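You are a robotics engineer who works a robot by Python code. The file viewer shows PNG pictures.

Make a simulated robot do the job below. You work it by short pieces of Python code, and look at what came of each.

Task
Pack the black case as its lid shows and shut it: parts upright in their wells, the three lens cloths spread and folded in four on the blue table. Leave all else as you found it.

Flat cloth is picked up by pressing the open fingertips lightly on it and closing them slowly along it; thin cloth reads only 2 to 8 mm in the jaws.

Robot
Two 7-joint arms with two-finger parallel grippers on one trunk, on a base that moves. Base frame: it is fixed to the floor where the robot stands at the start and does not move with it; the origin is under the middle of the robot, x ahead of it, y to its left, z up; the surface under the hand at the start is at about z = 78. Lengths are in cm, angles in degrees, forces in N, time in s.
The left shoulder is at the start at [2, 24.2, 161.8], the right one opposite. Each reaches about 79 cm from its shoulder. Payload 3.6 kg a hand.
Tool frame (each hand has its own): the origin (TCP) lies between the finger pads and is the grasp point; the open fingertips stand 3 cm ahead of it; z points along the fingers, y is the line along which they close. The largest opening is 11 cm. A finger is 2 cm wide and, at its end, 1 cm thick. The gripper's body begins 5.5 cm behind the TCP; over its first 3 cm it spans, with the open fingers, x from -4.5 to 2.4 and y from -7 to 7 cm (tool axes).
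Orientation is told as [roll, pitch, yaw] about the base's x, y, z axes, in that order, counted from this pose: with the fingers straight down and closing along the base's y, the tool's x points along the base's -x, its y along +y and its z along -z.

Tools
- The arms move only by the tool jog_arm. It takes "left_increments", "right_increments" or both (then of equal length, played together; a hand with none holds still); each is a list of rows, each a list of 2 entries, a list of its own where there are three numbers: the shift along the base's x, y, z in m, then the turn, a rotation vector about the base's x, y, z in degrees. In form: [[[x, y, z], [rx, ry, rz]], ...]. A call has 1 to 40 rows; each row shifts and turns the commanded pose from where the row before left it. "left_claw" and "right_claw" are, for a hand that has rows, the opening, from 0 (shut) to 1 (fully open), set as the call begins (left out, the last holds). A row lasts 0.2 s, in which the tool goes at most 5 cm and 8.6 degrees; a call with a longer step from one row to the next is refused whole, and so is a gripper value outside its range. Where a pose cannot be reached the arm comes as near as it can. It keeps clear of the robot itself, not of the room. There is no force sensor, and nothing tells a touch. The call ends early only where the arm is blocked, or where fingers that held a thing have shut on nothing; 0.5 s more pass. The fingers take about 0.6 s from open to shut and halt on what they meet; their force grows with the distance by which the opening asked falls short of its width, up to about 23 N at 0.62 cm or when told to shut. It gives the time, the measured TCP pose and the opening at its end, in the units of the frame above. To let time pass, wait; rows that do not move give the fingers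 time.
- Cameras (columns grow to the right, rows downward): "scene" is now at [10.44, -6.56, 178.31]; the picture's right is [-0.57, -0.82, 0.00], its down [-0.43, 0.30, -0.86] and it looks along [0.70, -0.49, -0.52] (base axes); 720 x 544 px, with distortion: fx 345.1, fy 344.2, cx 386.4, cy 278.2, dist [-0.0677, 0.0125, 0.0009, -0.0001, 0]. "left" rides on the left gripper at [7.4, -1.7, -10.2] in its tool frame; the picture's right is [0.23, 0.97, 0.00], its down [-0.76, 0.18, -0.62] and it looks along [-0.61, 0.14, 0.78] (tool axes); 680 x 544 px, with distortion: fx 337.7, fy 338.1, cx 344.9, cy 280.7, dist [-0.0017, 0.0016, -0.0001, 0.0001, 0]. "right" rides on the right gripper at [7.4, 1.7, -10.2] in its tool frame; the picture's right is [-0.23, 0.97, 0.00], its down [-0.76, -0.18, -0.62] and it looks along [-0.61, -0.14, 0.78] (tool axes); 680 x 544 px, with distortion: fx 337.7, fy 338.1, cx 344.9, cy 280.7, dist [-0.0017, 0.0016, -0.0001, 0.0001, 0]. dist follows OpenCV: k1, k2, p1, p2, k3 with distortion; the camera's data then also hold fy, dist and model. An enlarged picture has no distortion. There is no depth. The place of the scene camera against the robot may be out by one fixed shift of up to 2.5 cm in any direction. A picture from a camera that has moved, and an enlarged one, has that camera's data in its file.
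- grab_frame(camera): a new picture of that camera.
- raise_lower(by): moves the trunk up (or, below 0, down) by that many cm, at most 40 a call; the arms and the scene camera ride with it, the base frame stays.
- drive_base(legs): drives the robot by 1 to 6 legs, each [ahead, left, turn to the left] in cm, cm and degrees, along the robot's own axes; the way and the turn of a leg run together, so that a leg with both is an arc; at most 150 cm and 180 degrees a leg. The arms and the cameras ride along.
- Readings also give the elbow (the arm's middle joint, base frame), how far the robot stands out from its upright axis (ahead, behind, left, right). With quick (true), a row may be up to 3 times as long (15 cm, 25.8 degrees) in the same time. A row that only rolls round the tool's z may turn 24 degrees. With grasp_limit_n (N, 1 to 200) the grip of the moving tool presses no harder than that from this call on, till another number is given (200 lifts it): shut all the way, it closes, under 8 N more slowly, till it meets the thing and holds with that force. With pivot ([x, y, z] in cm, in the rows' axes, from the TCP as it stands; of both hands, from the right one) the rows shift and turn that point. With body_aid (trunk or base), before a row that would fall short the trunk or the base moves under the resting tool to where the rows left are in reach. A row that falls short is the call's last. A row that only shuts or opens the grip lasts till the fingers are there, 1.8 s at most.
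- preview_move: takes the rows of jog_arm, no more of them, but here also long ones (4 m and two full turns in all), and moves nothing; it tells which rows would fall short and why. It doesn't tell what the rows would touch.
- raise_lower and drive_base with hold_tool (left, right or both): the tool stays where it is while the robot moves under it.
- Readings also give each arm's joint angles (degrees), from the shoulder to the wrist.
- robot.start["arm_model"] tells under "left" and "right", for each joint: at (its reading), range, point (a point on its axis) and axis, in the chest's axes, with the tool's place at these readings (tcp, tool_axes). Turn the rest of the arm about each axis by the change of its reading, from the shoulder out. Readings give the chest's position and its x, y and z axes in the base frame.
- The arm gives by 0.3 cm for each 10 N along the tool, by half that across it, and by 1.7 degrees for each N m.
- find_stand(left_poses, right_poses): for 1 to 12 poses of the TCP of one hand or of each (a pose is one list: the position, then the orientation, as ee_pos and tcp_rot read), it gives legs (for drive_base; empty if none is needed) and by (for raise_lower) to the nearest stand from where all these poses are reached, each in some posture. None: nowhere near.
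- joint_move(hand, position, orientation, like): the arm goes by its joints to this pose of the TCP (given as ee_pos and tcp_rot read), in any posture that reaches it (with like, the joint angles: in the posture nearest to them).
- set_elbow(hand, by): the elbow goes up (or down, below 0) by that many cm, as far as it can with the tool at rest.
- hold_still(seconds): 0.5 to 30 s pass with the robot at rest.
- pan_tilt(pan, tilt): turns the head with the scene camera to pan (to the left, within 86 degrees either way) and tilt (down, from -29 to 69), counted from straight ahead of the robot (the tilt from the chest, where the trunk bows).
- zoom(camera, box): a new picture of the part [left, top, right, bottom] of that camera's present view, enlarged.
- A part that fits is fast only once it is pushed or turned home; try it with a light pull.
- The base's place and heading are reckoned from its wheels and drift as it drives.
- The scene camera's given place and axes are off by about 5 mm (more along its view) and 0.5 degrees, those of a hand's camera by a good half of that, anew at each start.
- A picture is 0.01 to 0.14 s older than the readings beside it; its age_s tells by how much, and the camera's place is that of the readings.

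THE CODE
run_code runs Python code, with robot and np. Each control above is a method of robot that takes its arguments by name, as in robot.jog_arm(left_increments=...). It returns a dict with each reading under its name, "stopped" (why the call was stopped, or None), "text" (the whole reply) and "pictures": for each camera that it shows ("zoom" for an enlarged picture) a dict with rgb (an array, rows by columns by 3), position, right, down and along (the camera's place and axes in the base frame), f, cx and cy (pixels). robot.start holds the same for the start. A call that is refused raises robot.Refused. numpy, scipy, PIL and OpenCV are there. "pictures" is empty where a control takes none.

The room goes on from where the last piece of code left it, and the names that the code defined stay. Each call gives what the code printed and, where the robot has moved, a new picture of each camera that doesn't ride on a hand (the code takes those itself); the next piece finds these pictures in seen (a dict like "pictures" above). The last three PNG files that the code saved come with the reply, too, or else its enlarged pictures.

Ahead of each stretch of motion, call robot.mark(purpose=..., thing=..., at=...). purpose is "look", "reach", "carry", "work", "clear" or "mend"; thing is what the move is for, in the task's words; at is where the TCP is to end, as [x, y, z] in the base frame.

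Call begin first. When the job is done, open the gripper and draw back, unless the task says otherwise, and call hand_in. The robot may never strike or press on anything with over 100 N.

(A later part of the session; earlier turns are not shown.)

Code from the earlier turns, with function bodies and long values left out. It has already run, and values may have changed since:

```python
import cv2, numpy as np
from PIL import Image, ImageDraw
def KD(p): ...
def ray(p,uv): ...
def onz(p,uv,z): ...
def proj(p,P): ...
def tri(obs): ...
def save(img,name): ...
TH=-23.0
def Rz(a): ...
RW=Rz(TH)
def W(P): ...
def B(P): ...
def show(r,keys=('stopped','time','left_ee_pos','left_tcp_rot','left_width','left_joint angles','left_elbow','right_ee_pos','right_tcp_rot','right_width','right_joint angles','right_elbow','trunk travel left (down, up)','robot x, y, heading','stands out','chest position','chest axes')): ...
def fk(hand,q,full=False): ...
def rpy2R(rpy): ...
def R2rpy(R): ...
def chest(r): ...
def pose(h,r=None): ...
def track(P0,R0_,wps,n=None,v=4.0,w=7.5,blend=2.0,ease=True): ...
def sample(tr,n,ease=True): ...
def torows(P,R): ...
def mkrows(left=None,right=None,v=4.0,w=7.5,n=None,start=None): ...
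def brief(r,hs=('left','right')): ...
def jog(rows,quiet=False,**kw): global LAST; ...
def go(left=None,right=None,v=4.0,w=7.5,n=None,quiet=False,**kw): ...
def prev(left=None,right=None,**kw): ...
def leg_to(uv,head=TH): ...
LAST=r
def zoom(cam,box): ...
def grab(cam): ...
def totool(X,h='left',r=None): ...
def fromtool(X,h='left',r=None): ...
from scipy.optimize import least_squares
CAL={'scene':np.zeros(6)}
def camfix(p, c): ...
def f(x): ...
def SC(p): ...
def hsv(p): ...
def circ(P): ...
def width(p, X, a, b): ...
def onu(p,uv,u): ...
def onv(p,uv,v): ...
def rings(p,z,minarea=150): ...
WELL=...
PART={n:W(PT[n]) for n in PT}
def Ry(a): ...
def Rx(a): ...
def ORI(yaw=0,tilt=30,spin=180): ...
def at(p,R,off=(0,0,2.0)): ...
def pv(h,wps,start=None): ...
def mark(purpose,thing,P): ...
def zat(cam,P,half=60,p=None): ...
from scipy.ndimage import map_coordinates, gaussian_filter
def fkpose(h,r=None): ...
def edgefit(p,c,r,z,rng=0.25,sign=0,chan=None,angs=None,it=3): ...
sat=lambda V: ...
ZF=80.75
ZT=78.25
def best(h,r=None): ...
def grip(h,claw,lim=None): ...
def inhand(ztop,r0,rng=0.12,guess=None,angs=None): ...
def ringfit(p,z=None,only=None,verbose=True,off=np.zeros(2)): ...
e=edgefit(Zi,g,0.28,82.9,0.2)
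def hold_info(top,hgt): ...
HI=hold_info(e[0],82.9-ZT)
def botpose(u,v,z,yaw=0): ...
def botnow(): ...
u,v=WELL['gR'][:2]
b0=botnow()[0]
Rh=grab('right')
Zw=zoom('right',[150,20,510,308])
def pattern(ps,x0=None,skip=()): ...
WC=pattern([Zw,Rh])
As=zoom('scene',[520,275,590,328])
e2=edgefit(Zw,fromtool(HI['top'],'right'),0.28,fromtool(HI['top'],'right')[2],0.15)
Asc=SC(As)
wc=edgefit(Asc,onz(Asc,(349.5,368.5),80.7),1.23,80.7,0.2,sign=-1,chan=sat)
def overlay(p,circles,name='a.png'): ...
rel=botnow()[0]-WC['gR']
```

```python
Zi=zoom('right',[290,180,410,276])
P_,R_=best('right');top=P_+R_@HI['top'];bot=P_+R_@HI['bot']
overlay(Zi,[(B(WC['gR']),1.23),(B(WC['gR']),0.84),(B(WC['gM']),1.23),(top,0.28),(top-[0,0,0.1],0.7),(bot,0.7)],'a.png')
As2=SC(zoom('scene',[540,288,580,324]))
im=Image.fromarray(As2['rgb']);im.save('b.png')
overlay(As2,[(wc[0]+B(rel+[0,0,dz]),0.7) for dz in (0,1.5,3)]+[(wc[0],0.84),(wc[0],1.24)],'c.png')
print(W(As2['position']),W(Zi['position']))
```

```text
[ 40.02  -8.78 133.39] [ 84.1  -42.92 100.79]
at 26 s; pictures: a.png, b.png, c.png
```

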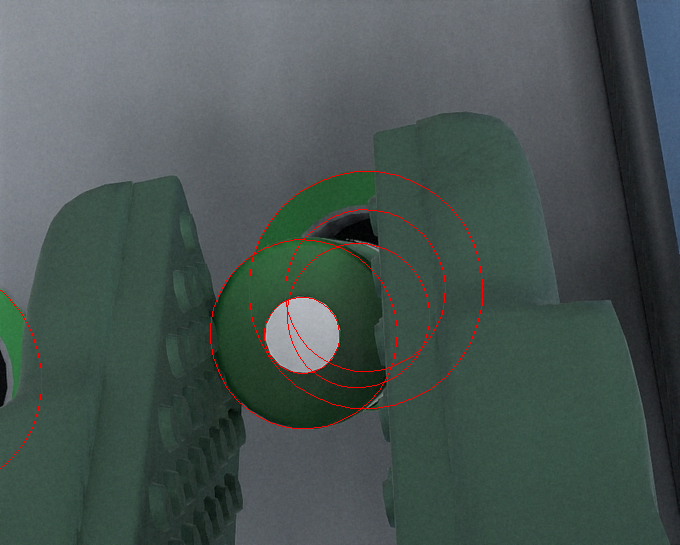

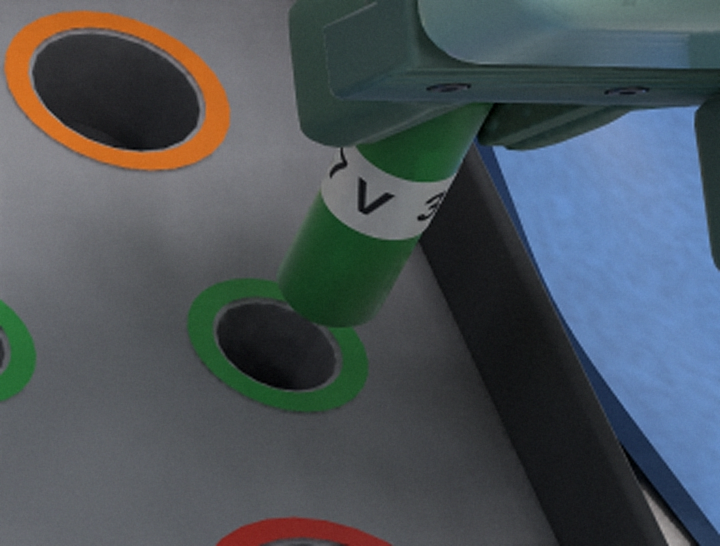

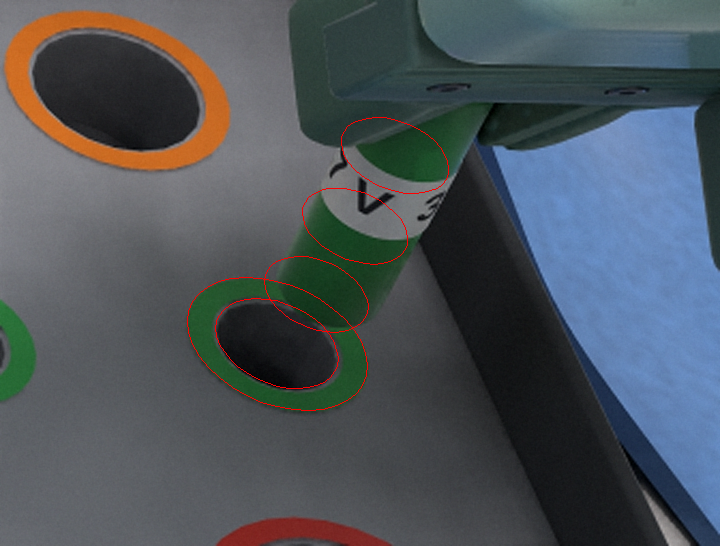

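```python
tgt=WC['gR']+[0.04,0.06,0]
go(right=[botpose(tgt[0],tgt[1],tgt[2]+0.3)],n=2)
print(botnow(),tgt)
As2=SC(zoom('scene',[535,285,585,325]))
rel=botnow()[0]-WC['gR']
overlay(As2,[(wc[0]+B(rel+[0,0,dz]),0.7) for dz in (0,3)],'c.png')
```

```text
!! None ["right joints allow a turn about the tool's z of: [360.0, -50.0]"]
right W [ 83.02 -41.29  87.23] rpyW [   0.2   29.8 -179.6] w 1.3 q [49.3, 39.7, -41.8, 82.7, 63.0, -82.1, -128.2] elb [ 47. -52. 103.]
(array([ 84.1 , -41.25,  80.98]), array([0., 0., 1.])) [ 84.11 -41.16  80.61]
at 27 s; pictures: scene, c.png
```

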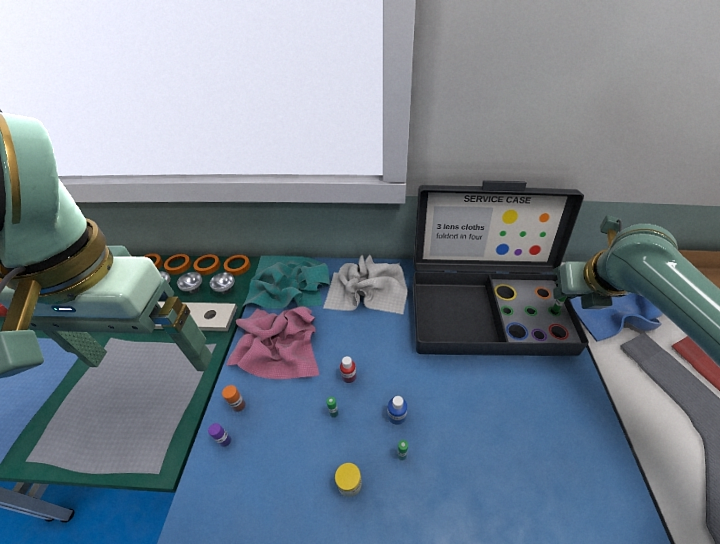

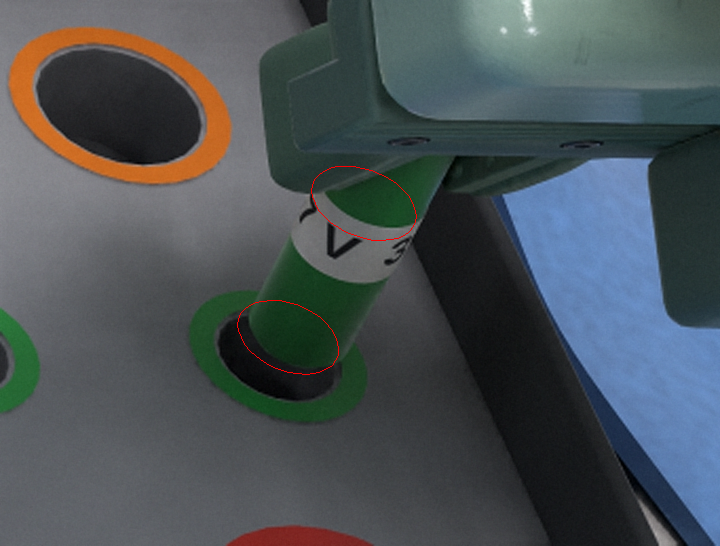

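```python
def rel_rows(ds): return [[list(map(float,B(d)/100)),[0,0,0]] for d in ds]
jog({'right_increments':rel_rows([[0.0,0.17,0],[0,0,-0.3],[0,0,-0.7],[0,0,-0.8],[0,0,-0.5]])})
print(botnow())
As2=SC(zoom('scene',[535,285,585,325]))
Zi=zoom('right',[290,180,410,276])
P_,R_=best('right');top=P_+R_@HI['top'];e2=edgefit(Zi,top,0.28,top[2],0.15);print(totool(e2[0],'right'),e2[1:])
```

```text
!! None ["right joints allow a turn about the tool's z of: [360.0, -50.0]"]
right W [ 82.99 -41.11  84.96] rpyW [  0.1  30.  180. ] w 1.3 q [47.9, 38.5, -42.5, 80.3, 60.2, -78.2, -129.4] elb [ 46. -52. 102.]
(array([ 84.09, -41.04,  78.72]), array([-0.,  0.,  1.]))
[ 0.14 -0.09  1.91] (np.float64(0.2782705738182713), np.float64(0.0011254409021821399), 90)
at 29 s; pictures: scene, 088_zoom.png, 089_zoom.png
```

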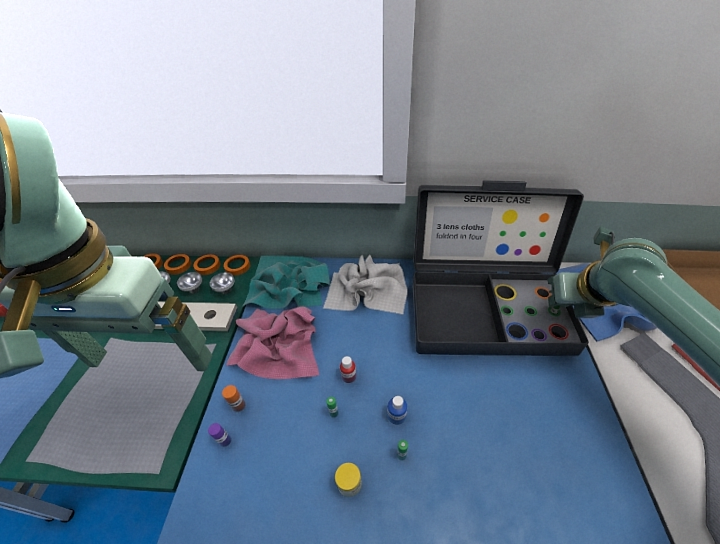

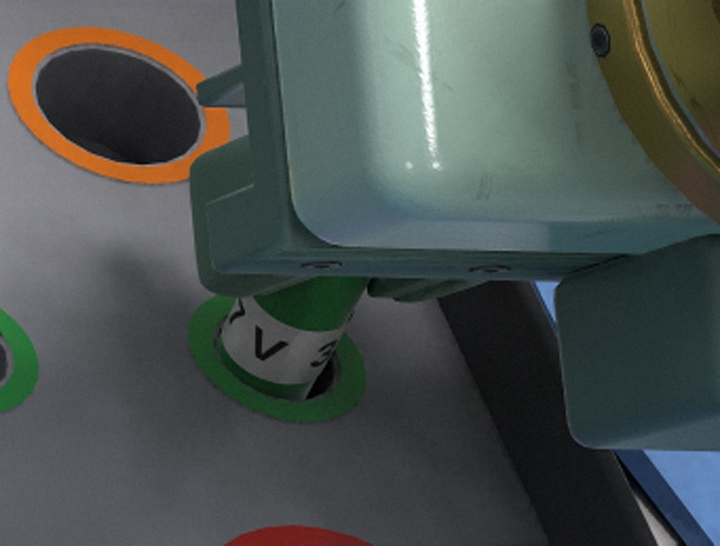

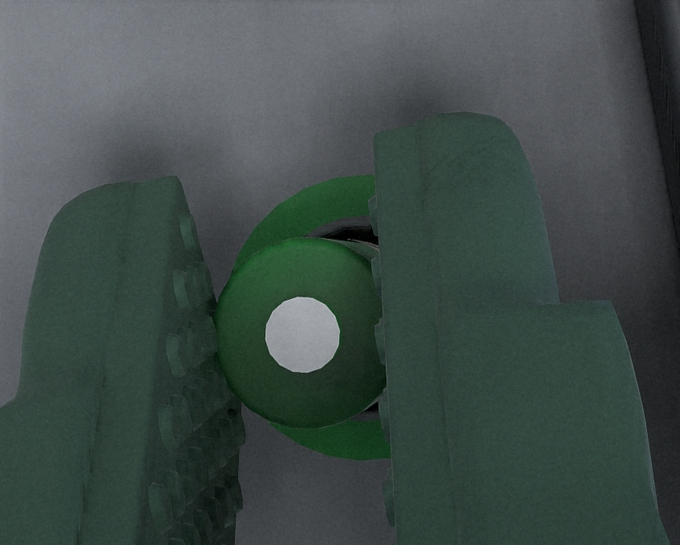

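```python
mark('clear','green battery',np.array(LAST['right_ee_pos'])+[0,0,4])
grip('right',0.19)
for n in PART: PART[n]=np.array(PART[n])
for n,z in dict(pur=82.7,org=83.0,blue=83.4,red=83.3,yel=82.2,g1=82.9,g2=82.9).items(): PART[n][2]=z
up=(pose('right')[0]+[0,0,6],pose('right')[1])
for n in ('g1','g2','blue','red','yel'):
    for yaw in (0,20,40,60):
        print(n,yaw,end=' ');pv('right',[up,at(PART[n]+[0,0,6],ORI(yaw,30)),at(PART[n]-[0,0,0.4],ORI(yaw,30))])
```

```text
!! None ["right joints allow a turn about the tool's z of: [360.0, -50.0]"]
right W [ 82.97 -41.07  85.  ] rpyW [   0.1   29.9 -179.9] w 2.11 q [47.9, 38.5, -42.6, 80.3, 60.2, -78.3, -129.3] elb [ 46. -52. 102.]
g1 0 every row is in reach
g1 20 every row is in reach
g1 40 every row is in reach
g1 60 every row is in reach
g2 0 every row is in reach
g2 20 every row is in reach
g2 40 every row is in reach
g2 60 every row is in reach
blue 0 every row is in reach
blue 20 every row is in reach
blue 40 every row is in reach
blue 60 every row is in reach
red 0 every row is in reach
red 20 every row is in reach
red 40 every row is in reach
red 60 every row is in reach
yel 0 right hand would fall short: row 2, 3 (row 2: the arm would meet the robot's body; short by 3.7 cm and 0.0 degrees; the last pose is in reach with the trunk moved by 5.0 cm; with body_aid the robot looks for a place from which the rows are in reach)
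yel 20 right hand would fall short: row 2, 3 (row 2: the arm would meet the robot's body; short by 3.6 cm and 1.0 degrees; the last pose is in reach with the trunk moved by 5.0 cm; with body_aid the robot looks for a place from which the rows are in reach)
yel 40 every row is in reach
yel 60 every row is in reach
at 29 s; pictures: scene
```

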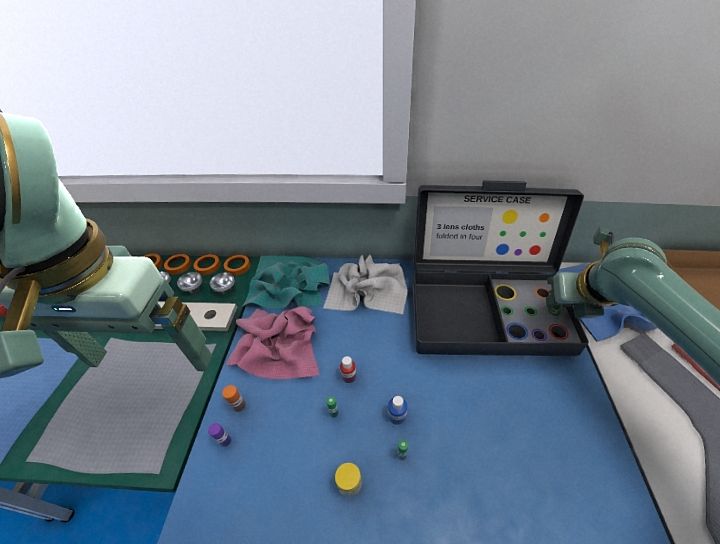

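```python
_brief=brief
def brief(r,hs=('left','right')):
    ex=[l for l in r['text'].split('\n') if not any(l.startswith(k) for k in('time','left_','right_','trunk travel','robot x','stands','chest','head')) and 'joints allow' not in l]
    if r.get('stopped') or ex: print('!!',r.get('stopped'),ex)
    for h in hs:
        P,R=pose(h,r)
        print(h,'W',W(P),'rpyW',R2rpy(RW.T@R).round(1),'w',r[h+'_width'],'q',np.round(r[h+'_joint angles']).astype(int),'elb',W(r[h+'_elbow']).round(0))
def to_hover(n,thing,yaw,left=None,**kw):
    global YAW;YAW=yaw
    P,R=pose('right');Hh=at(PART[n]+[0,0,3.5],ORI(yaw,30))
    mark('reach',thing,at(PART[n]-[0,0,0.3],ORI(yaw,30))[0])
    d=Hh[0]-P;d[2]=0;d/=np.linalg.norm(d)
    go(right=[(P+[0,0,3.2],R),(P+[0,0,5]+2*d,R),(Hh[0]-2.5*d+[0,0,1.5],Hh[1]),Hh],left=left,**kw)
    Z=zat('right',B(PART[n]),75);return Z
Zp=to_hover('g1','green battery',20)
e=edgefit(Zp,B(PART['g1']),0.28,82.9,0.27);print(W(e[0]),e[1:])
print(proj(Zp,B(PART['g1'])))
```

```text
right W [ 55.97 -11.24  88.11] rpyW [   0.    30.3 -160.1] w 2.11 q [  34   18  -68  128   54 -128  -79] elb [ 43. -41.  93.]
[ 57.   -10.74  82.9 ] (np.float64(0.2788008136934006), np.float64(0.0009747507092369156), 90)
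[[341.67 274.37]]
at 32 s; pictures: scene, 115_zoom.png
```

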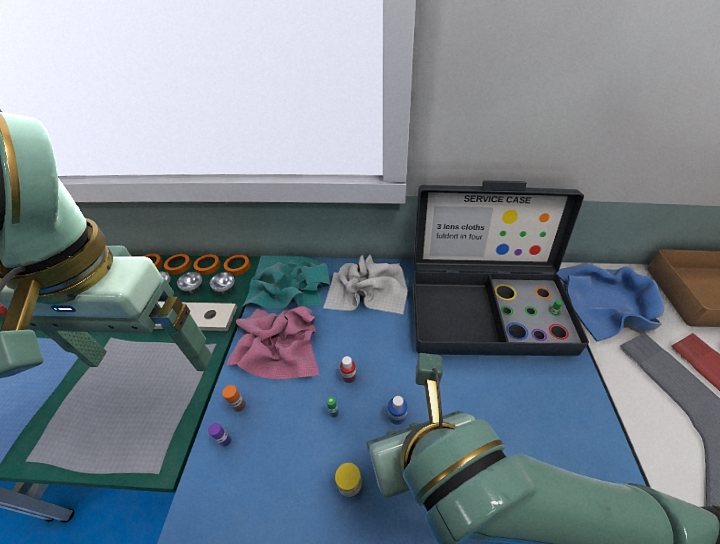

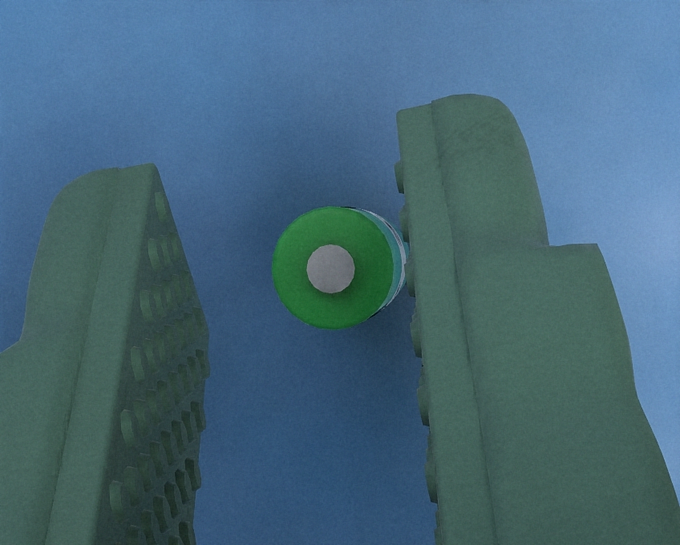

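```python
OFF=(0,-0.09,2.0)
def descend_grip(top,claw,r0,depth=0.25,lim=12,angs=None,rng=0.2):
    global HI
    t=W(top)
    go(right=[at(t-[0,0,depth],ORI(YAW,30),OFF)],v=1.6,right_claw=claw)
    grip('right',0,lim)
    Z=zat('right',top,75)
    e=edgefit(Z,top,r0,top[2],rng,angs=angs);print('in hand',W(e[0]),np.round(e[1:],3))
    HI=hold_info(e[0],top[2]-ZT);print(HI['top'],HI['tilt']);return Z
def carry(well,thing,hz=1.0,yaw=0):
    global WC,Rh,Zw
    u,v,z=WC[well]+[0,0.1,0];b0=botnow()[0];d=np.array([u,v])-b0[:2];d/=np.linalg.norm(d)
    mark('carry',thing,botpose(u,v,ZT+0.5,yaw)[0])
    go(right=[botpose(b0[0],b0[1],82.5,YAW),botpose(*(b0[:2]+1.5*d),85.3,YAW),botpose(*(np.array([u,v])-1.5*d),85.3,yaw),botpose(u,v,84,yaw),botpose(u,v,z+hz,yaw)],v=3.6)
    return check(well)
def check(well,r=0.7):
    global WC,Rh,Zw
    Rh=grab('right');Zw=zat('right',B(WC[well]+[1.5,0,0]),190,Rh)
    WC=pattern([Zw,Rh],skip=FILLED);rel=botnow()[0]-WC[well];print('rel',rel,botnow()[1])
    A=SC(zat('scene',B(WC[well]+[0,0,1]),32,SC(grab('scene'))))
    wc=np.r_[B(list(WELL[well][:2])+[0])[:2],80.7]
    e=edgefit(A,wc,WELL[well][3],80.7,0.25,sign=-1,chan=sat)
    if e is not None and e[2]<0.03: wc=e[0]
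    print('scene ring',W(wc),e[1:] if e else None)
    overlay(A,[(wc+B(rel+[0,-0.1,dz]),RP) for dz in (0,2.5)]+[(wc,WELL[well][3])],'b.png');save(Zw['rgb'],'a.png')
    return rel
FILLED=[];RP=0.7
descend_grip(e[0],0.3,0.28)
rel=carry('gM','green battery')
```

```text
right W [ 56.12 -11.14  84.35] rpyW [  -0.2   29.8 -160.1] w 3.3 q [  34   20  -72  124   46 -116  -83] elb [ 43. -42.  93.]
right W [ 56.16 -11.17  84.37] rpyW [  -0.2   29.7 -160.1] w 1.3 q [  34   20  -72  124   46 -116  -83] elb [ 43. -42.  93.]
in hand [ 57.02 -10.75  82.9 ] [ 0.28  0.   90.  ]
[ 0.12 -0.07  1.75] 29.690651105092456
right W [ 83.12 -36.44  87.73] rpyW [  0.   29.6 180. ] w 1.3 q [  48   32  -39   84   59  -90 -123] elb [ 48. -49. 101.]
pattern [0.144, 0.075, -0.507, 80.607] med 0.013 {'yel': 144, 'gM': 26, 'pur': 27, 'blue': 23, 'gR': 140, 'org': 144, 'red': 71, 'gL': 81}
rel [0.03 0.04 1.01] [0. 0. 1.]
scene ring [ 83.8  -36.46  80.7 ] (np.float64(1.2408293674691313), np.float64(0.004300584133528185), 90)
at 38 s; pictures: scene, b.png, a.png
```

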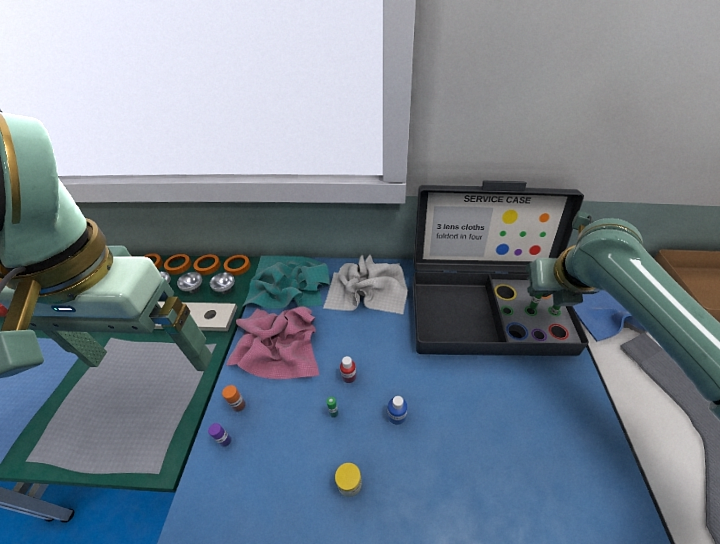

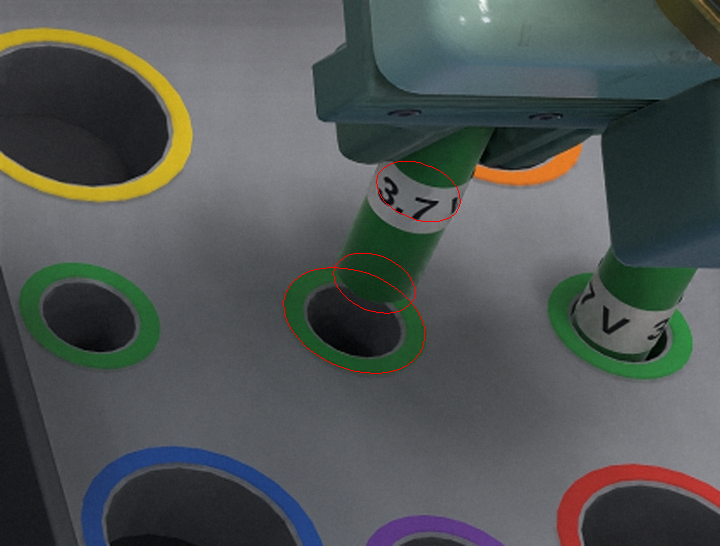

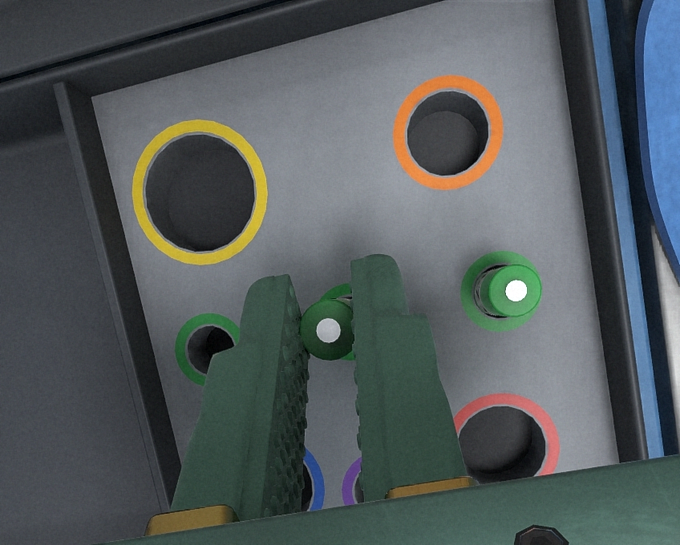

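```python
def insert(rel,zend=ZT+0.45,extra=(0,0)):
    b=botnow()[0];dz=b[2]-zend
    ds=[[-rel[0]+extra[0],0.1-rel[1]+extra[1],-0.3]]+[[0,0,-(dz-0.3)*f] for f in (0.25,0.3,0.3,0.15)]
    jog({'right_increments':rel_rows(ds)});print('bottom',botnow()[0])
    P_,R_=best('right');top=P_+R_@HI['top'];Z=zat('right',top,75);return Z,top
Zi,top=insert(rel)
e2=edgefit(Zi,top,0.28,top[2],0.15);print(totool(e2[0],'right'),e2[1:])
ok=abs(e2[1]-0.28)<0.008 and abs(botnow()[0][2]-ZT-0.45)<0.2
if ok:
    mark('clear','green battery',np.array(LAST['right_ee_pos'])+[0,0,4])
    grip('right',0.2)
    Zp=to_hover('g2','green battery',25)
    e=edgefit(Zp,B(PART['g2']),0.28,82.9,0.27);print(W(e[0]),e[1:],PART['g2'])
```

```text
right W [ 83.05 -36.37  84.85] rpyW [  0.   29.6 180. ] w 1.3 q [  47   32  -40   81   56  -84 -125] elb [ 47. -48. 100.]
bottom [ 83.98 -36.28  78.74]
[ 0.08 -0.09  1.72] (np.float64(0.28112240356013485), np.float64(0.0011585323947821968), 90)
right W [ 83.05 -36.33  84.83] rpyW [  0.   29.5 180. ] w 2.21 q [  47   32  -40   81   56  -84 -125] elb [ 47. -48. 100.]
right W [62.09 -0.26 88.11] rpyW [   0.    30.4 -154.9] w 2.21 q [  42   -1  -66  103   49 -116  -94] elb [ 47. -31.  95.]
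[63.09  0.19 82.9 ] (np.float64(0.2788553210596686), np.float64(0.0013403947584326725), 90) [63.08  0.14 82.9 ]
at 44 s; pictures: scene, 129_zoom.png, 133_zoom.png
```

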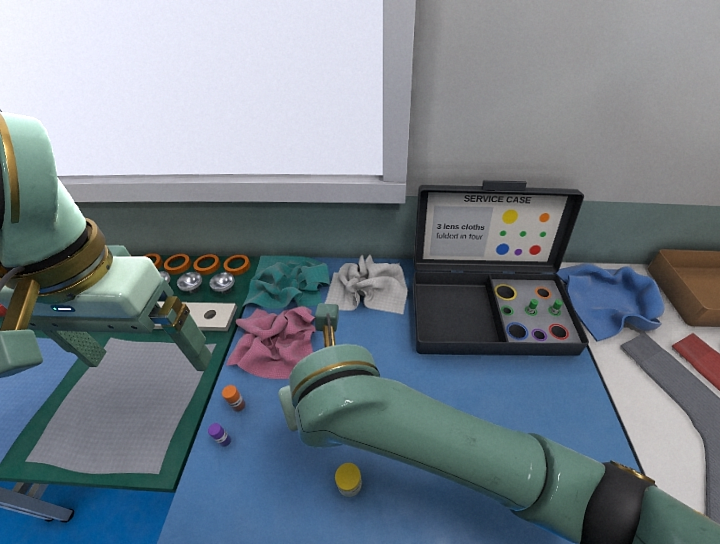

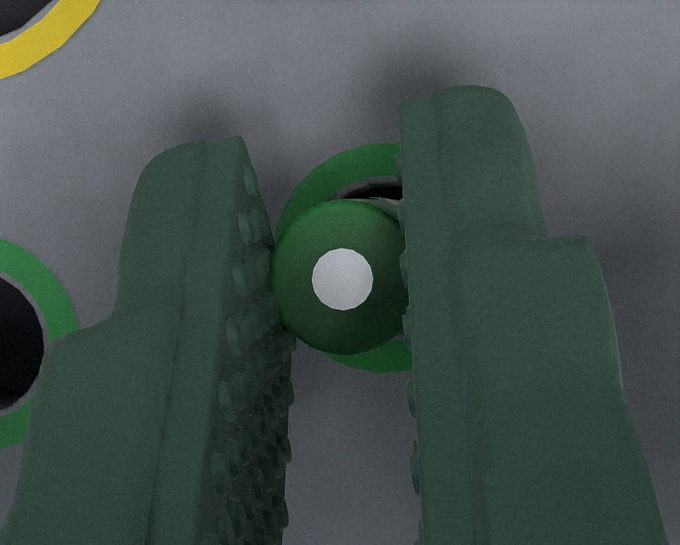

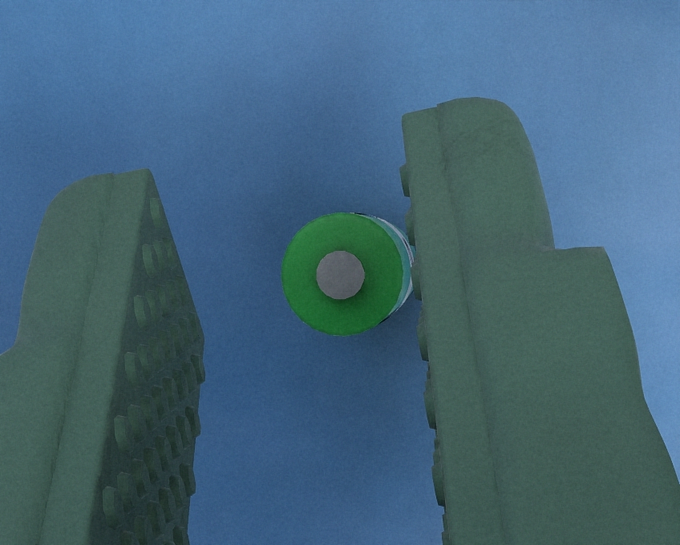

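```python
descend_grip(e[0],0.3,0.28,depth=0.1)
rel=carry('gL','green battery')
```

```text
right W [62.29 -0.32 84.5 ] rpyW [  -0.1   30.  -155. ] w 3.3 q [  42    1  -69   98   45 -107  -96] elb [ 46. -32.  95.]
right W [62.31 -0.4  84.55] rpyW [  -0.1   29.8 -155. ] w 1.3 q [  42    1  -69   98   45 -108  -96] elb [ 46. -32.  95.]
in hand [63.21  0.12 82.9 ] [ 0.28  0.   90.  ]
[ 0.09 -0.07  1.95] 29.80764559710102
right W [ 82.92 -31.61  87.87] rpyW [   0.1   29.7 -179.9] w 1.3 q [  49   27  -40   85   56  -94 -118] elb [ 49. -46. 100.]
pattern [0.106, 0.094, -0.488, 80.615] med 0.011 {'yel': 144, 'gM': 129, 'pur': 89, 'blue': 42, 'gR': 98, 'org': 144, 'red': 87, 'gL': 4}
rel [-0.05  0.06  0.99] [0. 0. 1.]
scene ring [ 83.77 -31.66  80.7 ] (np.float64(1.2431964209995328), np.float64(0.00365522817680608), 90)
at 50 s; pictures: scene, b.png, a.png
```

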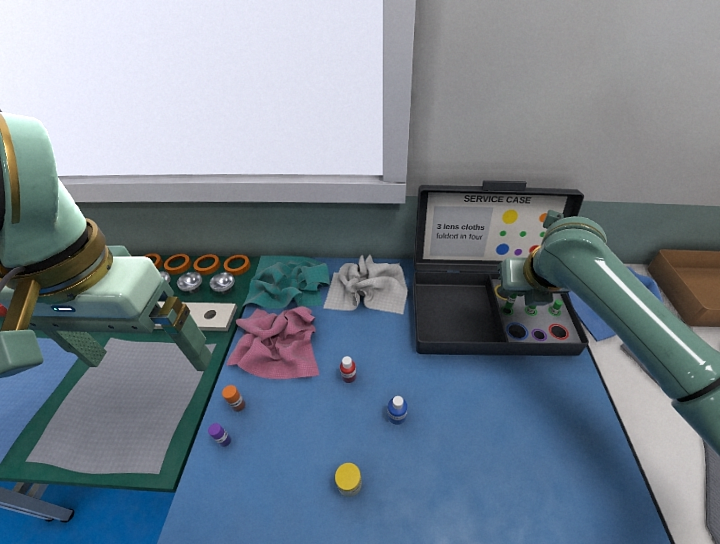

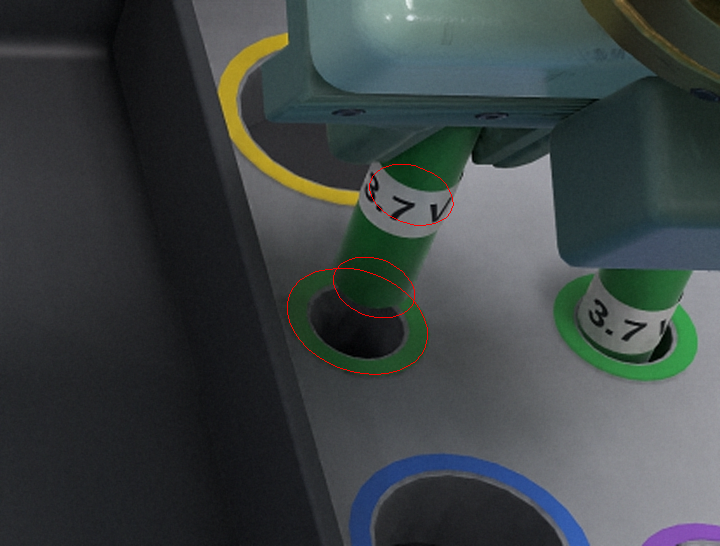

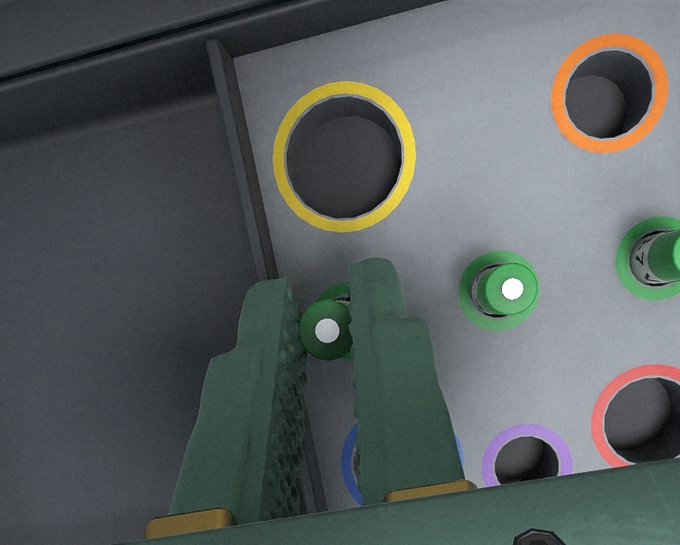

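```python
Zi,top=insert(rel,ZT+0.55,extra=(-0.02,-0.04))
e2=edgefit(Zi,top,0.28,top[2],0.15);print(totool(e2[0],'right'),e2[1:])
ok=abs(e2[1]-0.28)<0.008 and abs(botnow()[0][2]-ZT-0.55)<0.2
if ok:
    mark('clear','green battery',np.array(LAST['right_ee_pos'])+[0,0,4])
    grip('right',0.18)
    Zp=to_hover('yel','yellow jar',50)
    print(proj(Zp,B(PART['yel'])))
```

```text
right W [ 82.98 -31.54  85.02] rpyW [   0.    29.6 -179.9] w 1.3 q [  48   26  -42   82   53  -88 -120] elb [ 48. -46.  99.]
bottom [ 83.97 -31.45  78.73]
[ 0.05 -0.08  1.92] (np.float64(0.28269695037956), np.float64(0.0011418214855303532), 90)
right W [ 82.93 -31.51  85.06] rpyW [  0.1  29.6 179.7] w 2.0 q [  48   26  -42   82   53  -88 -119] elb [ 48. -46.  99.]
right W [52.11 -4.2  87.44] rpyW [  -0.1   30.4 -129.8] w 2.0 q [  32   12  -69  125   52 -114 -113] elb [ 42. -38.  92.]
[[341.68 273.66]]
at 55 s; pictures: scene, 147_zoom.png, 151_zoom.png
```

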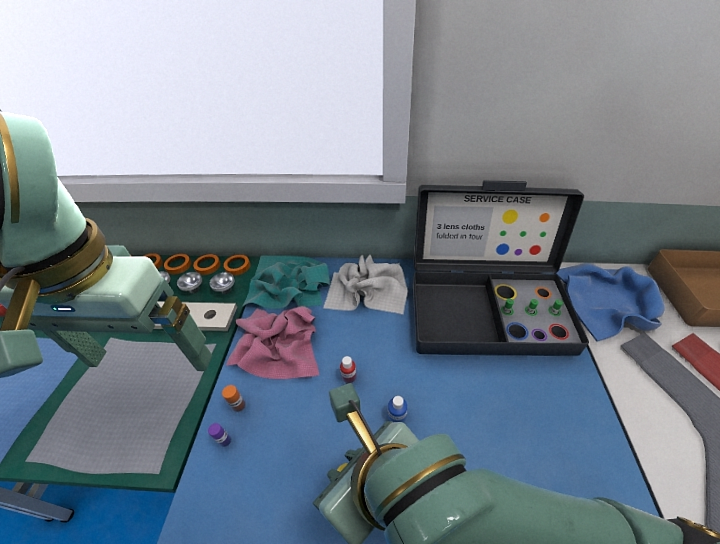

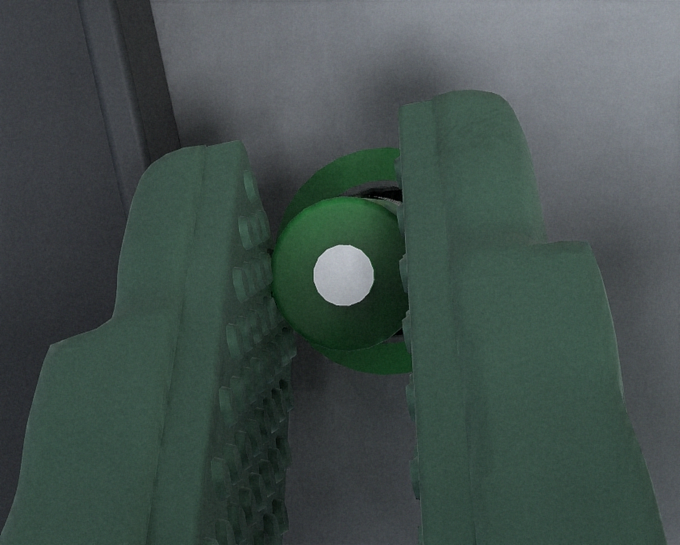

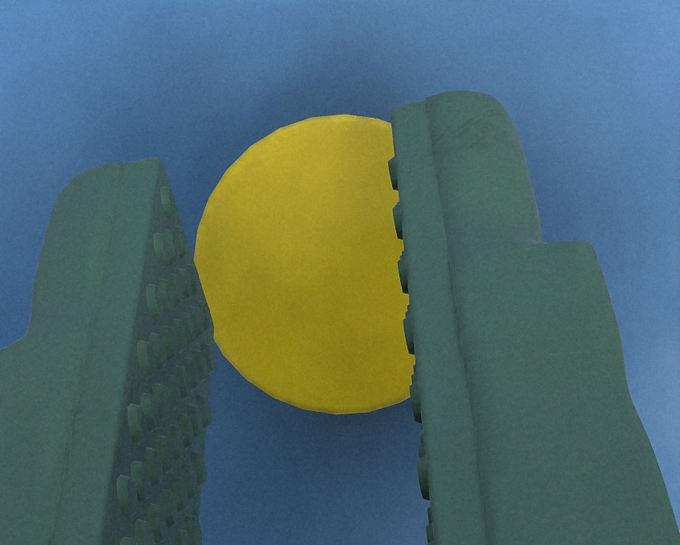

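```python
ych=lambda V:V[...,0]-V[...,2]
def angs_tool(lst):  # angles relative to hand forward
    return np.concatenate([np.arange(a,b,2) for a,b in lst])+TH+YAW
for z in (81.7,82.2,82.7):
    e=edgefit(Zp,B(PART['yel']),1.71,z,0.3,sign=-1,chan=ych,angs=angs_tool([(-25,100),(130,215)]));print(W(e[0]),np.round(e[1:],3))
e=edgefit(Zp,B(PART['yel']),1.71,82.2,0.3,sign=-1,chan=ych,angs=angs_tool([(-25,100),(130,215)]))
Zp0=Zp
go(right=[at(W(e[0])-[0,0,0.1],ORI(YAW,30),OFF)],n=4,right_claw=0.5)
Zp=zat('right',e[0],85)
for z in (81.2,81.7,82.2,82.7):
    a=edgefit(Zp0,e[0],1.71,z,0.2,sign=-1,chan=ych,angs=angs_tool([(-25,100),(130,215)]))
    b=edgefit(Zp,e[0],1.71,z,0.2,sign=-1,chan=ych,angs=angs_tool([(-25,100),(130,215)]));print(z,W(a[0]),W(b[0]),round(a[1],3),round(b[1],3))
```

```text
[52.79 -3.34 81.7 ] [  1.77   0.   106.  ]
[52.83 -3.37 82.2 ] [  1.72   0.   106.  ]
[52.87 -3.4  82.7 ] [  1.67   0.   106.  ]
right W [52.3  -4.19 83.77] rpyW [   0.2   29.8 -130.2] w 5.51 q [  32   14  -72  120   46 -104 -116] elb [ 41. -39.  92.]
81.2 [52.76 -3.31 81.2 ] [52.73 -3.3  81.2 ] 1.815 1.846
81.7 [52.79 -3.34 81.7 ] [52.79 -3.34 81.7 ] 1.767 1.785
82.2 [52.83 -3.37 82.2 ] [52.85 -3.37 82.2 ] 1.718 1.724
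82.7 [52.87 -3.4  82.7 ] [52.9 -3.4 82.7] 1.67 1.663
at 56 s; pictures: scene, 155_zoom.png
```

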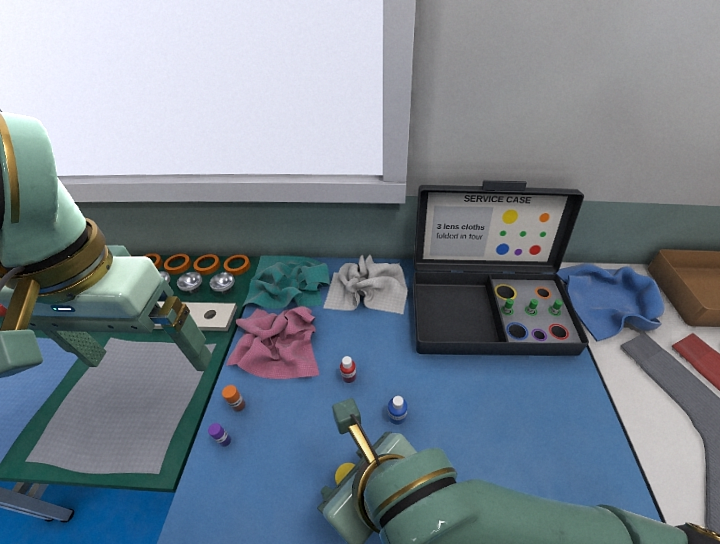

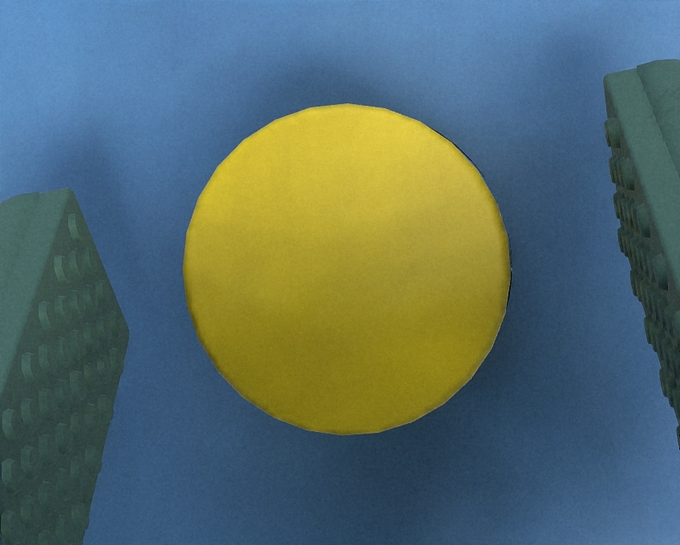

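```python
grip('right',0,14)
Z=zat('right',e[0],85)
e=edgefit(Z,e[0],1.71,82.3,0.2,sign=-1,chan=ych,angs=angs_tool([(-50,60),(130,235)]));print(W(e[0]),e[1:])
HI=hold_info(e[0],82.3-ZT);print(HI);RP=1.7
rel=carry('yel','yellow jar')
```

```text
right W [52.31 -4.26 83.88] rpyW [   0.2   29.7 -130.2] w 3.3 q [  32   14  -72  120   46 -105 -116] elb [ 41. -39.  92.]
[52.99 -3.44 82.3 ] (np.float64(1.7181512650965043), np.float64(0.0025597680581382898), 108)
{'top': array([0.12, 0.02, 1.91]), 'ax': array([ 0.5 ,  0.  , -0.87]), 'h': 4.049999999999997, 'bot': array([-1.89,  0.02,  5.43]), 'tilt': np.float64(29.733322422099306)}
right W [ 87.88 -32.3   87.18] rpyW [  -0.3   29.7 -179.7] w 3.3 q [  55   21  -39   68   53  -85 -129] elb [ 52. -43. 102.]
pattern [0.091, 0.077, -0.358, 80.58] med 0.01 {'yel': 19, 'gM': 37, 'gR': 67, 'org': 133, 'gL': 12}
rel [-0.03  0.09  0.97] [-0. -0.  1.]
scene ring [ 88.78 -32.42  80.7 ] (np.float64(2.2411265224540435), np.float64(0.008777003129936567), 90)
at 61 s; pictures: scene, b.png, a.png
```

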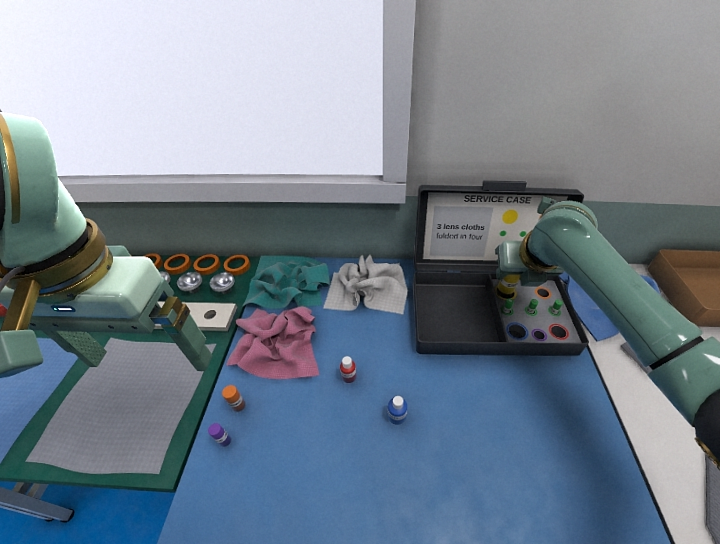

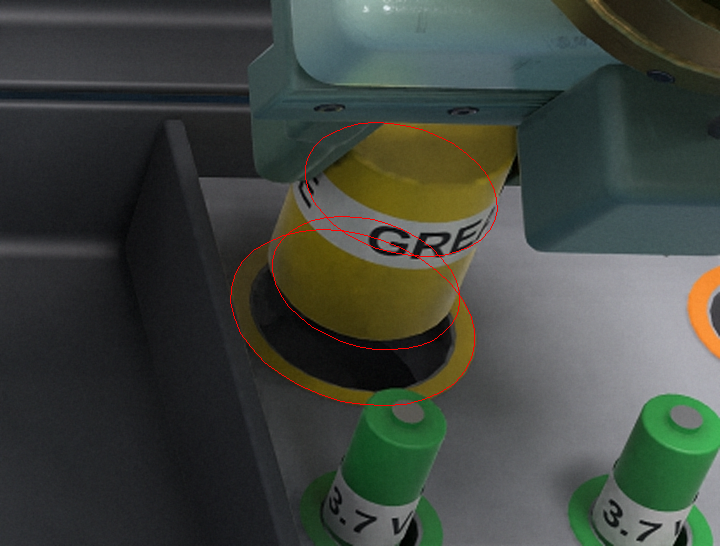

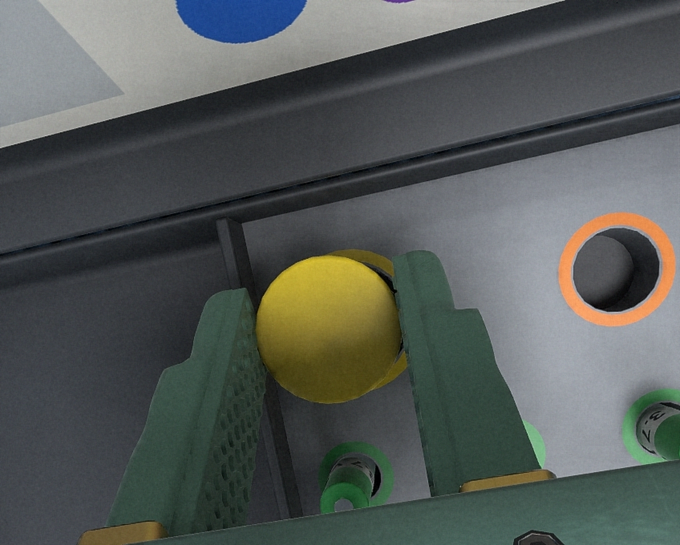

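```python
Zi,top=insert(rel,79.45,extra=(-0.03,-0.07))
YAW=0
e2=edgefit(Zi,top,1.71,top[2],0.2,sign=-1,chan=ych,angs=angs_tool([(-10,60),(130,195)]));print(totool(e2[0],'right'),e2[1:])
A=zat('scene',B(WC['yel']+[0,0,1]),32,SC(grab('scene')))
```

```text
right W [ 87.91 -32.33  85.1 ] rpyW [  -0.3   29.7 -179.7] w 3.3 q [  54   21  -40   65   52  -81 -131] elb [ 51. -43. 101.]
bottom [ 88.95 -32.3   79.48]
[ 0.1  -0.06  1.87] (np.float64(1.7181129940378481), np.float64(0.0031269312878037248), 68)
at 62 s; pictures: scene, 168_zoom.png, 170_zoom.png
```

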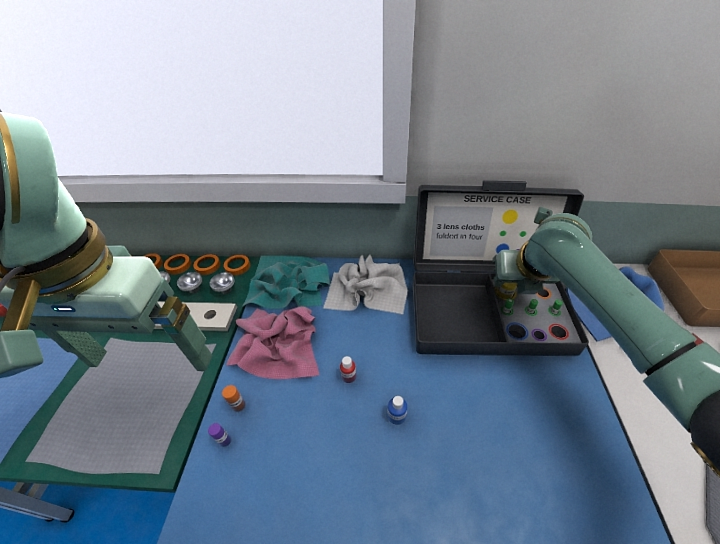

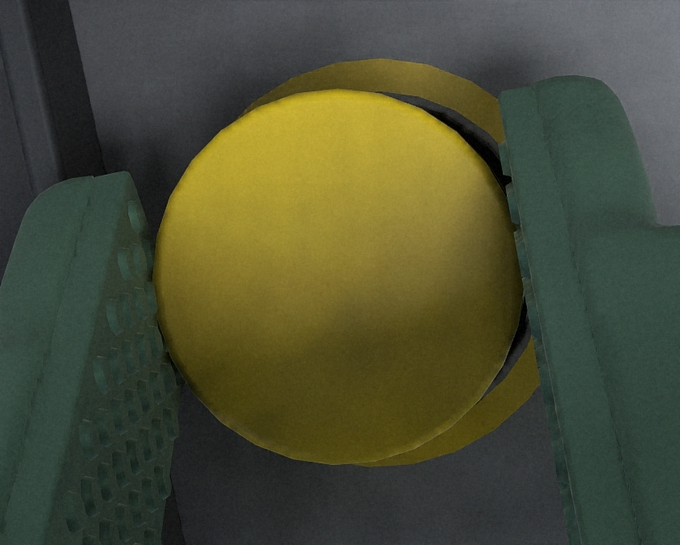

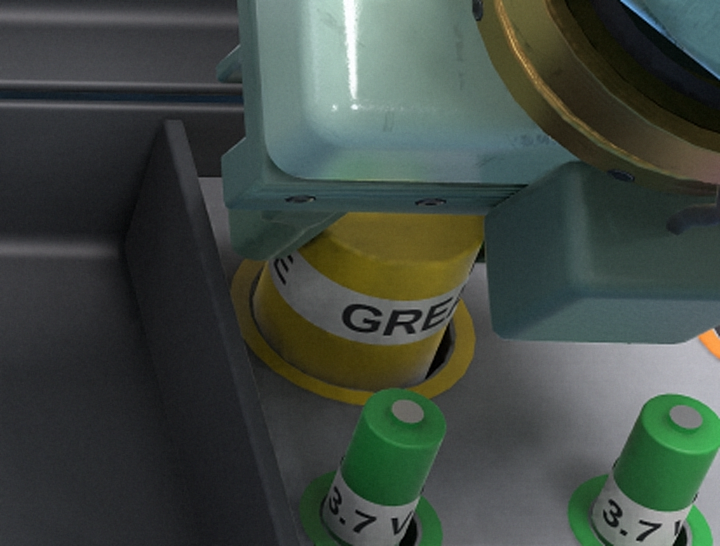

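```python
mark('clear','yellow jar',np.array(LAST['right_ee_pos'])+[0,0,4])
grip('right',0.355)
LP=[(B([58,36,103]),ORI(0,5,-80)),(B([59,38,102]),ORI(0,20,-180))]
P,R=pose('right')
for yaw in (50,60):
    Hh=at(PART['org']+[0,0,3.5],ORI(yaw,30));d=Hh[0]-P;d[2]=0;d/=np.linalg.norm(d)
    prev(right=[(P+[0,0,3.2],R),(P+[0,0,5]+2*d,R),(Hh[0]-2.5*d+[0,0,1.5],Hh[1]),Hh,at(PART['org'],ORI(yaw,30))],left=LP)
    Hh=at(PART['pur']+[0,0,3.5],ORI(yaw+5,30))
    prev(right=[(P+[0,0,3.2],R),(P+[0,0,5]+2*d,R),(Hh[0]-2.5*d+[0,0,1.5],Hh[1]),Hh,at(PART['pur'],ORI(yaw+5,30))],left=LP)
```

```text
right W [ 87.91 -32.31  85.09] rpyW [  -0.3   29.7 -179.7] w 3.9 q [  54   21  -40   65   52  -81 -131] elb [ 51. -43. 101.]
every row is in reach
every row is in reach
every row is in reach
every row is in reach
at 63 s; pictures: scene
```

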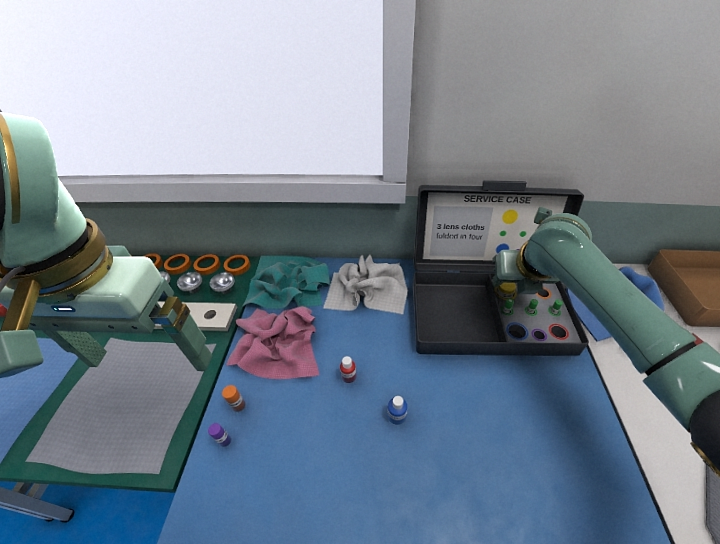

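```python
Zp=to_hover('org','orange tube',52,left=LP)
e=edgefit(Zp,B(PART['org']),1.12,83.0,0.4,sign=-1,chan=ych);print(W(e[0]),e[1:],PART['org'])
```

```text
left W [ 58.83  38.02 102.02] rpyW [  -0.1   20.  -179.9] w 11.0 q [   7   55   27  121  115 -138 -117] elb [ 29.  41. 103.]
right W [63.1  15.37 88.18] rpyW [   0.2   30.4 -128.3] w 3.9 q [  53  -22  -69   66   49  -88 -130] elb [ 48. -20. 101.]
[63.67 16.09 83.  ] (np.float64(1.1271905911043196), np.float64(0.0020585286277106096), 90) [63.7  16.21 83.  ]
at 69 s; pictures: scene, 180_zoom.png
```

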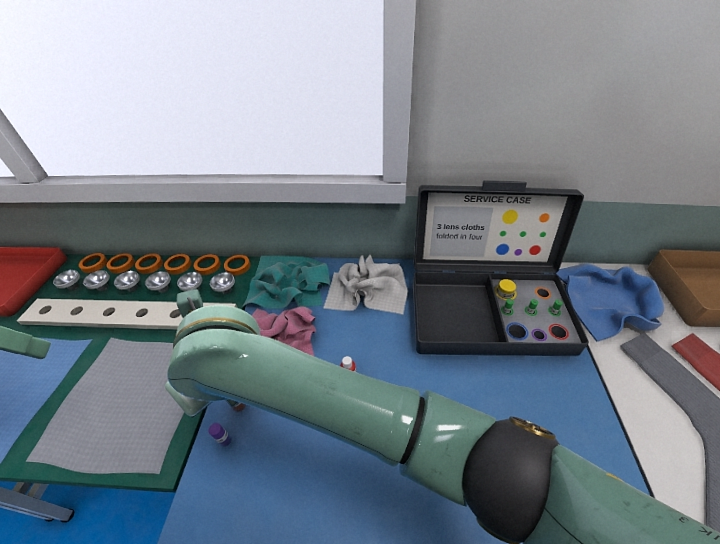

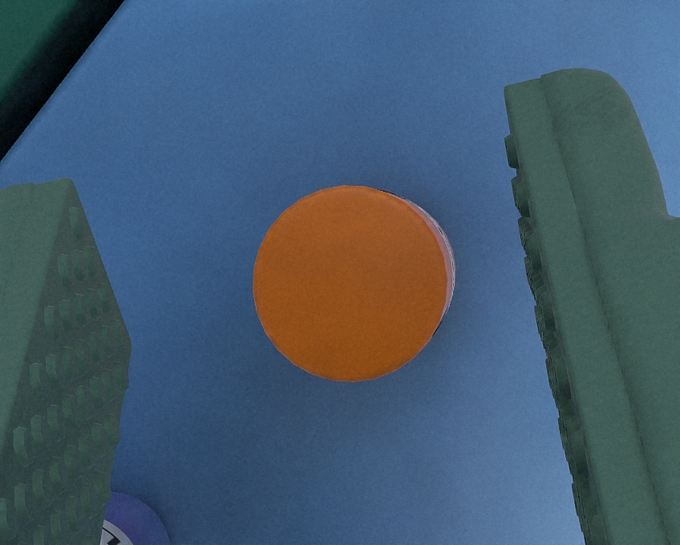

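```python
def descend_grip(top,claw,r0,depth=0.25,lim=12,chan=None,rng=0.2):
    global HI
    t=W(top)
    r=go(right=[at(t-[0,0,depth],ORI(YAW,30),OFF)],n=4,right_claw=claw)
    assert 'out of reach' not in r['text']
    grip('right',0,lim)
    Z=zat('right',top,80)
    e=edgefit(Z,top,r0,top[2],rng,sign=-1,chan=chan,angs=angs_tool([(-35,55),(130,215)]));print('in hand',W(e[0]),np.round(e[1:],3))
    HI=hold_info(e[0],top[2]-ZT);print(HI['top'],HI['tilt']);return Z
descend_grip(e[0],0.36,1.12,chan=ych);RP=1.12
rel=carry('org','orange tube')
```

```text
right W [63.2  15.22 84.53] rpyW [   0.1   29.6 -127.8] w 3.9 q [  54  -21  -75   61   50  -79 -132] elb [ 48. -20. 101.]
right W [63.18 15.26 84.53] rpyW [   0.    29.5 -127.8] w 2.13 q [  54  -21  -74   61   50  -79 -132] elb [ 49. -20. 101.]
in hand [63.7  16.04 83.  ] [ 1.14  0.   88.  ]
[ 0.04 -0.04  1.81] 29.529508735992074
right W [ 88.07 -40.4   87.86] rpyW [   0.    29.7 -179.9] w 2.13 q [  57   31  -41   66   61  -80 -136] elb [ 51. -48. 104.]
pattern [0.172, 0.105, -0.389, 80.613] med 0.009 {'yel': 99, 'gM': 27, 'gR': 19, 'org': 22, 'gL': 30}
rel [-0.05 -0.04  0.96] [-0.  0.  1.]
scene ring [ 88.8  -40.38  80.7 ] (np.float64(1.639173776160957), np.float64(0.004338522833493563), 90)
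at 76 s; pictures: scene, b.png, a.png
```

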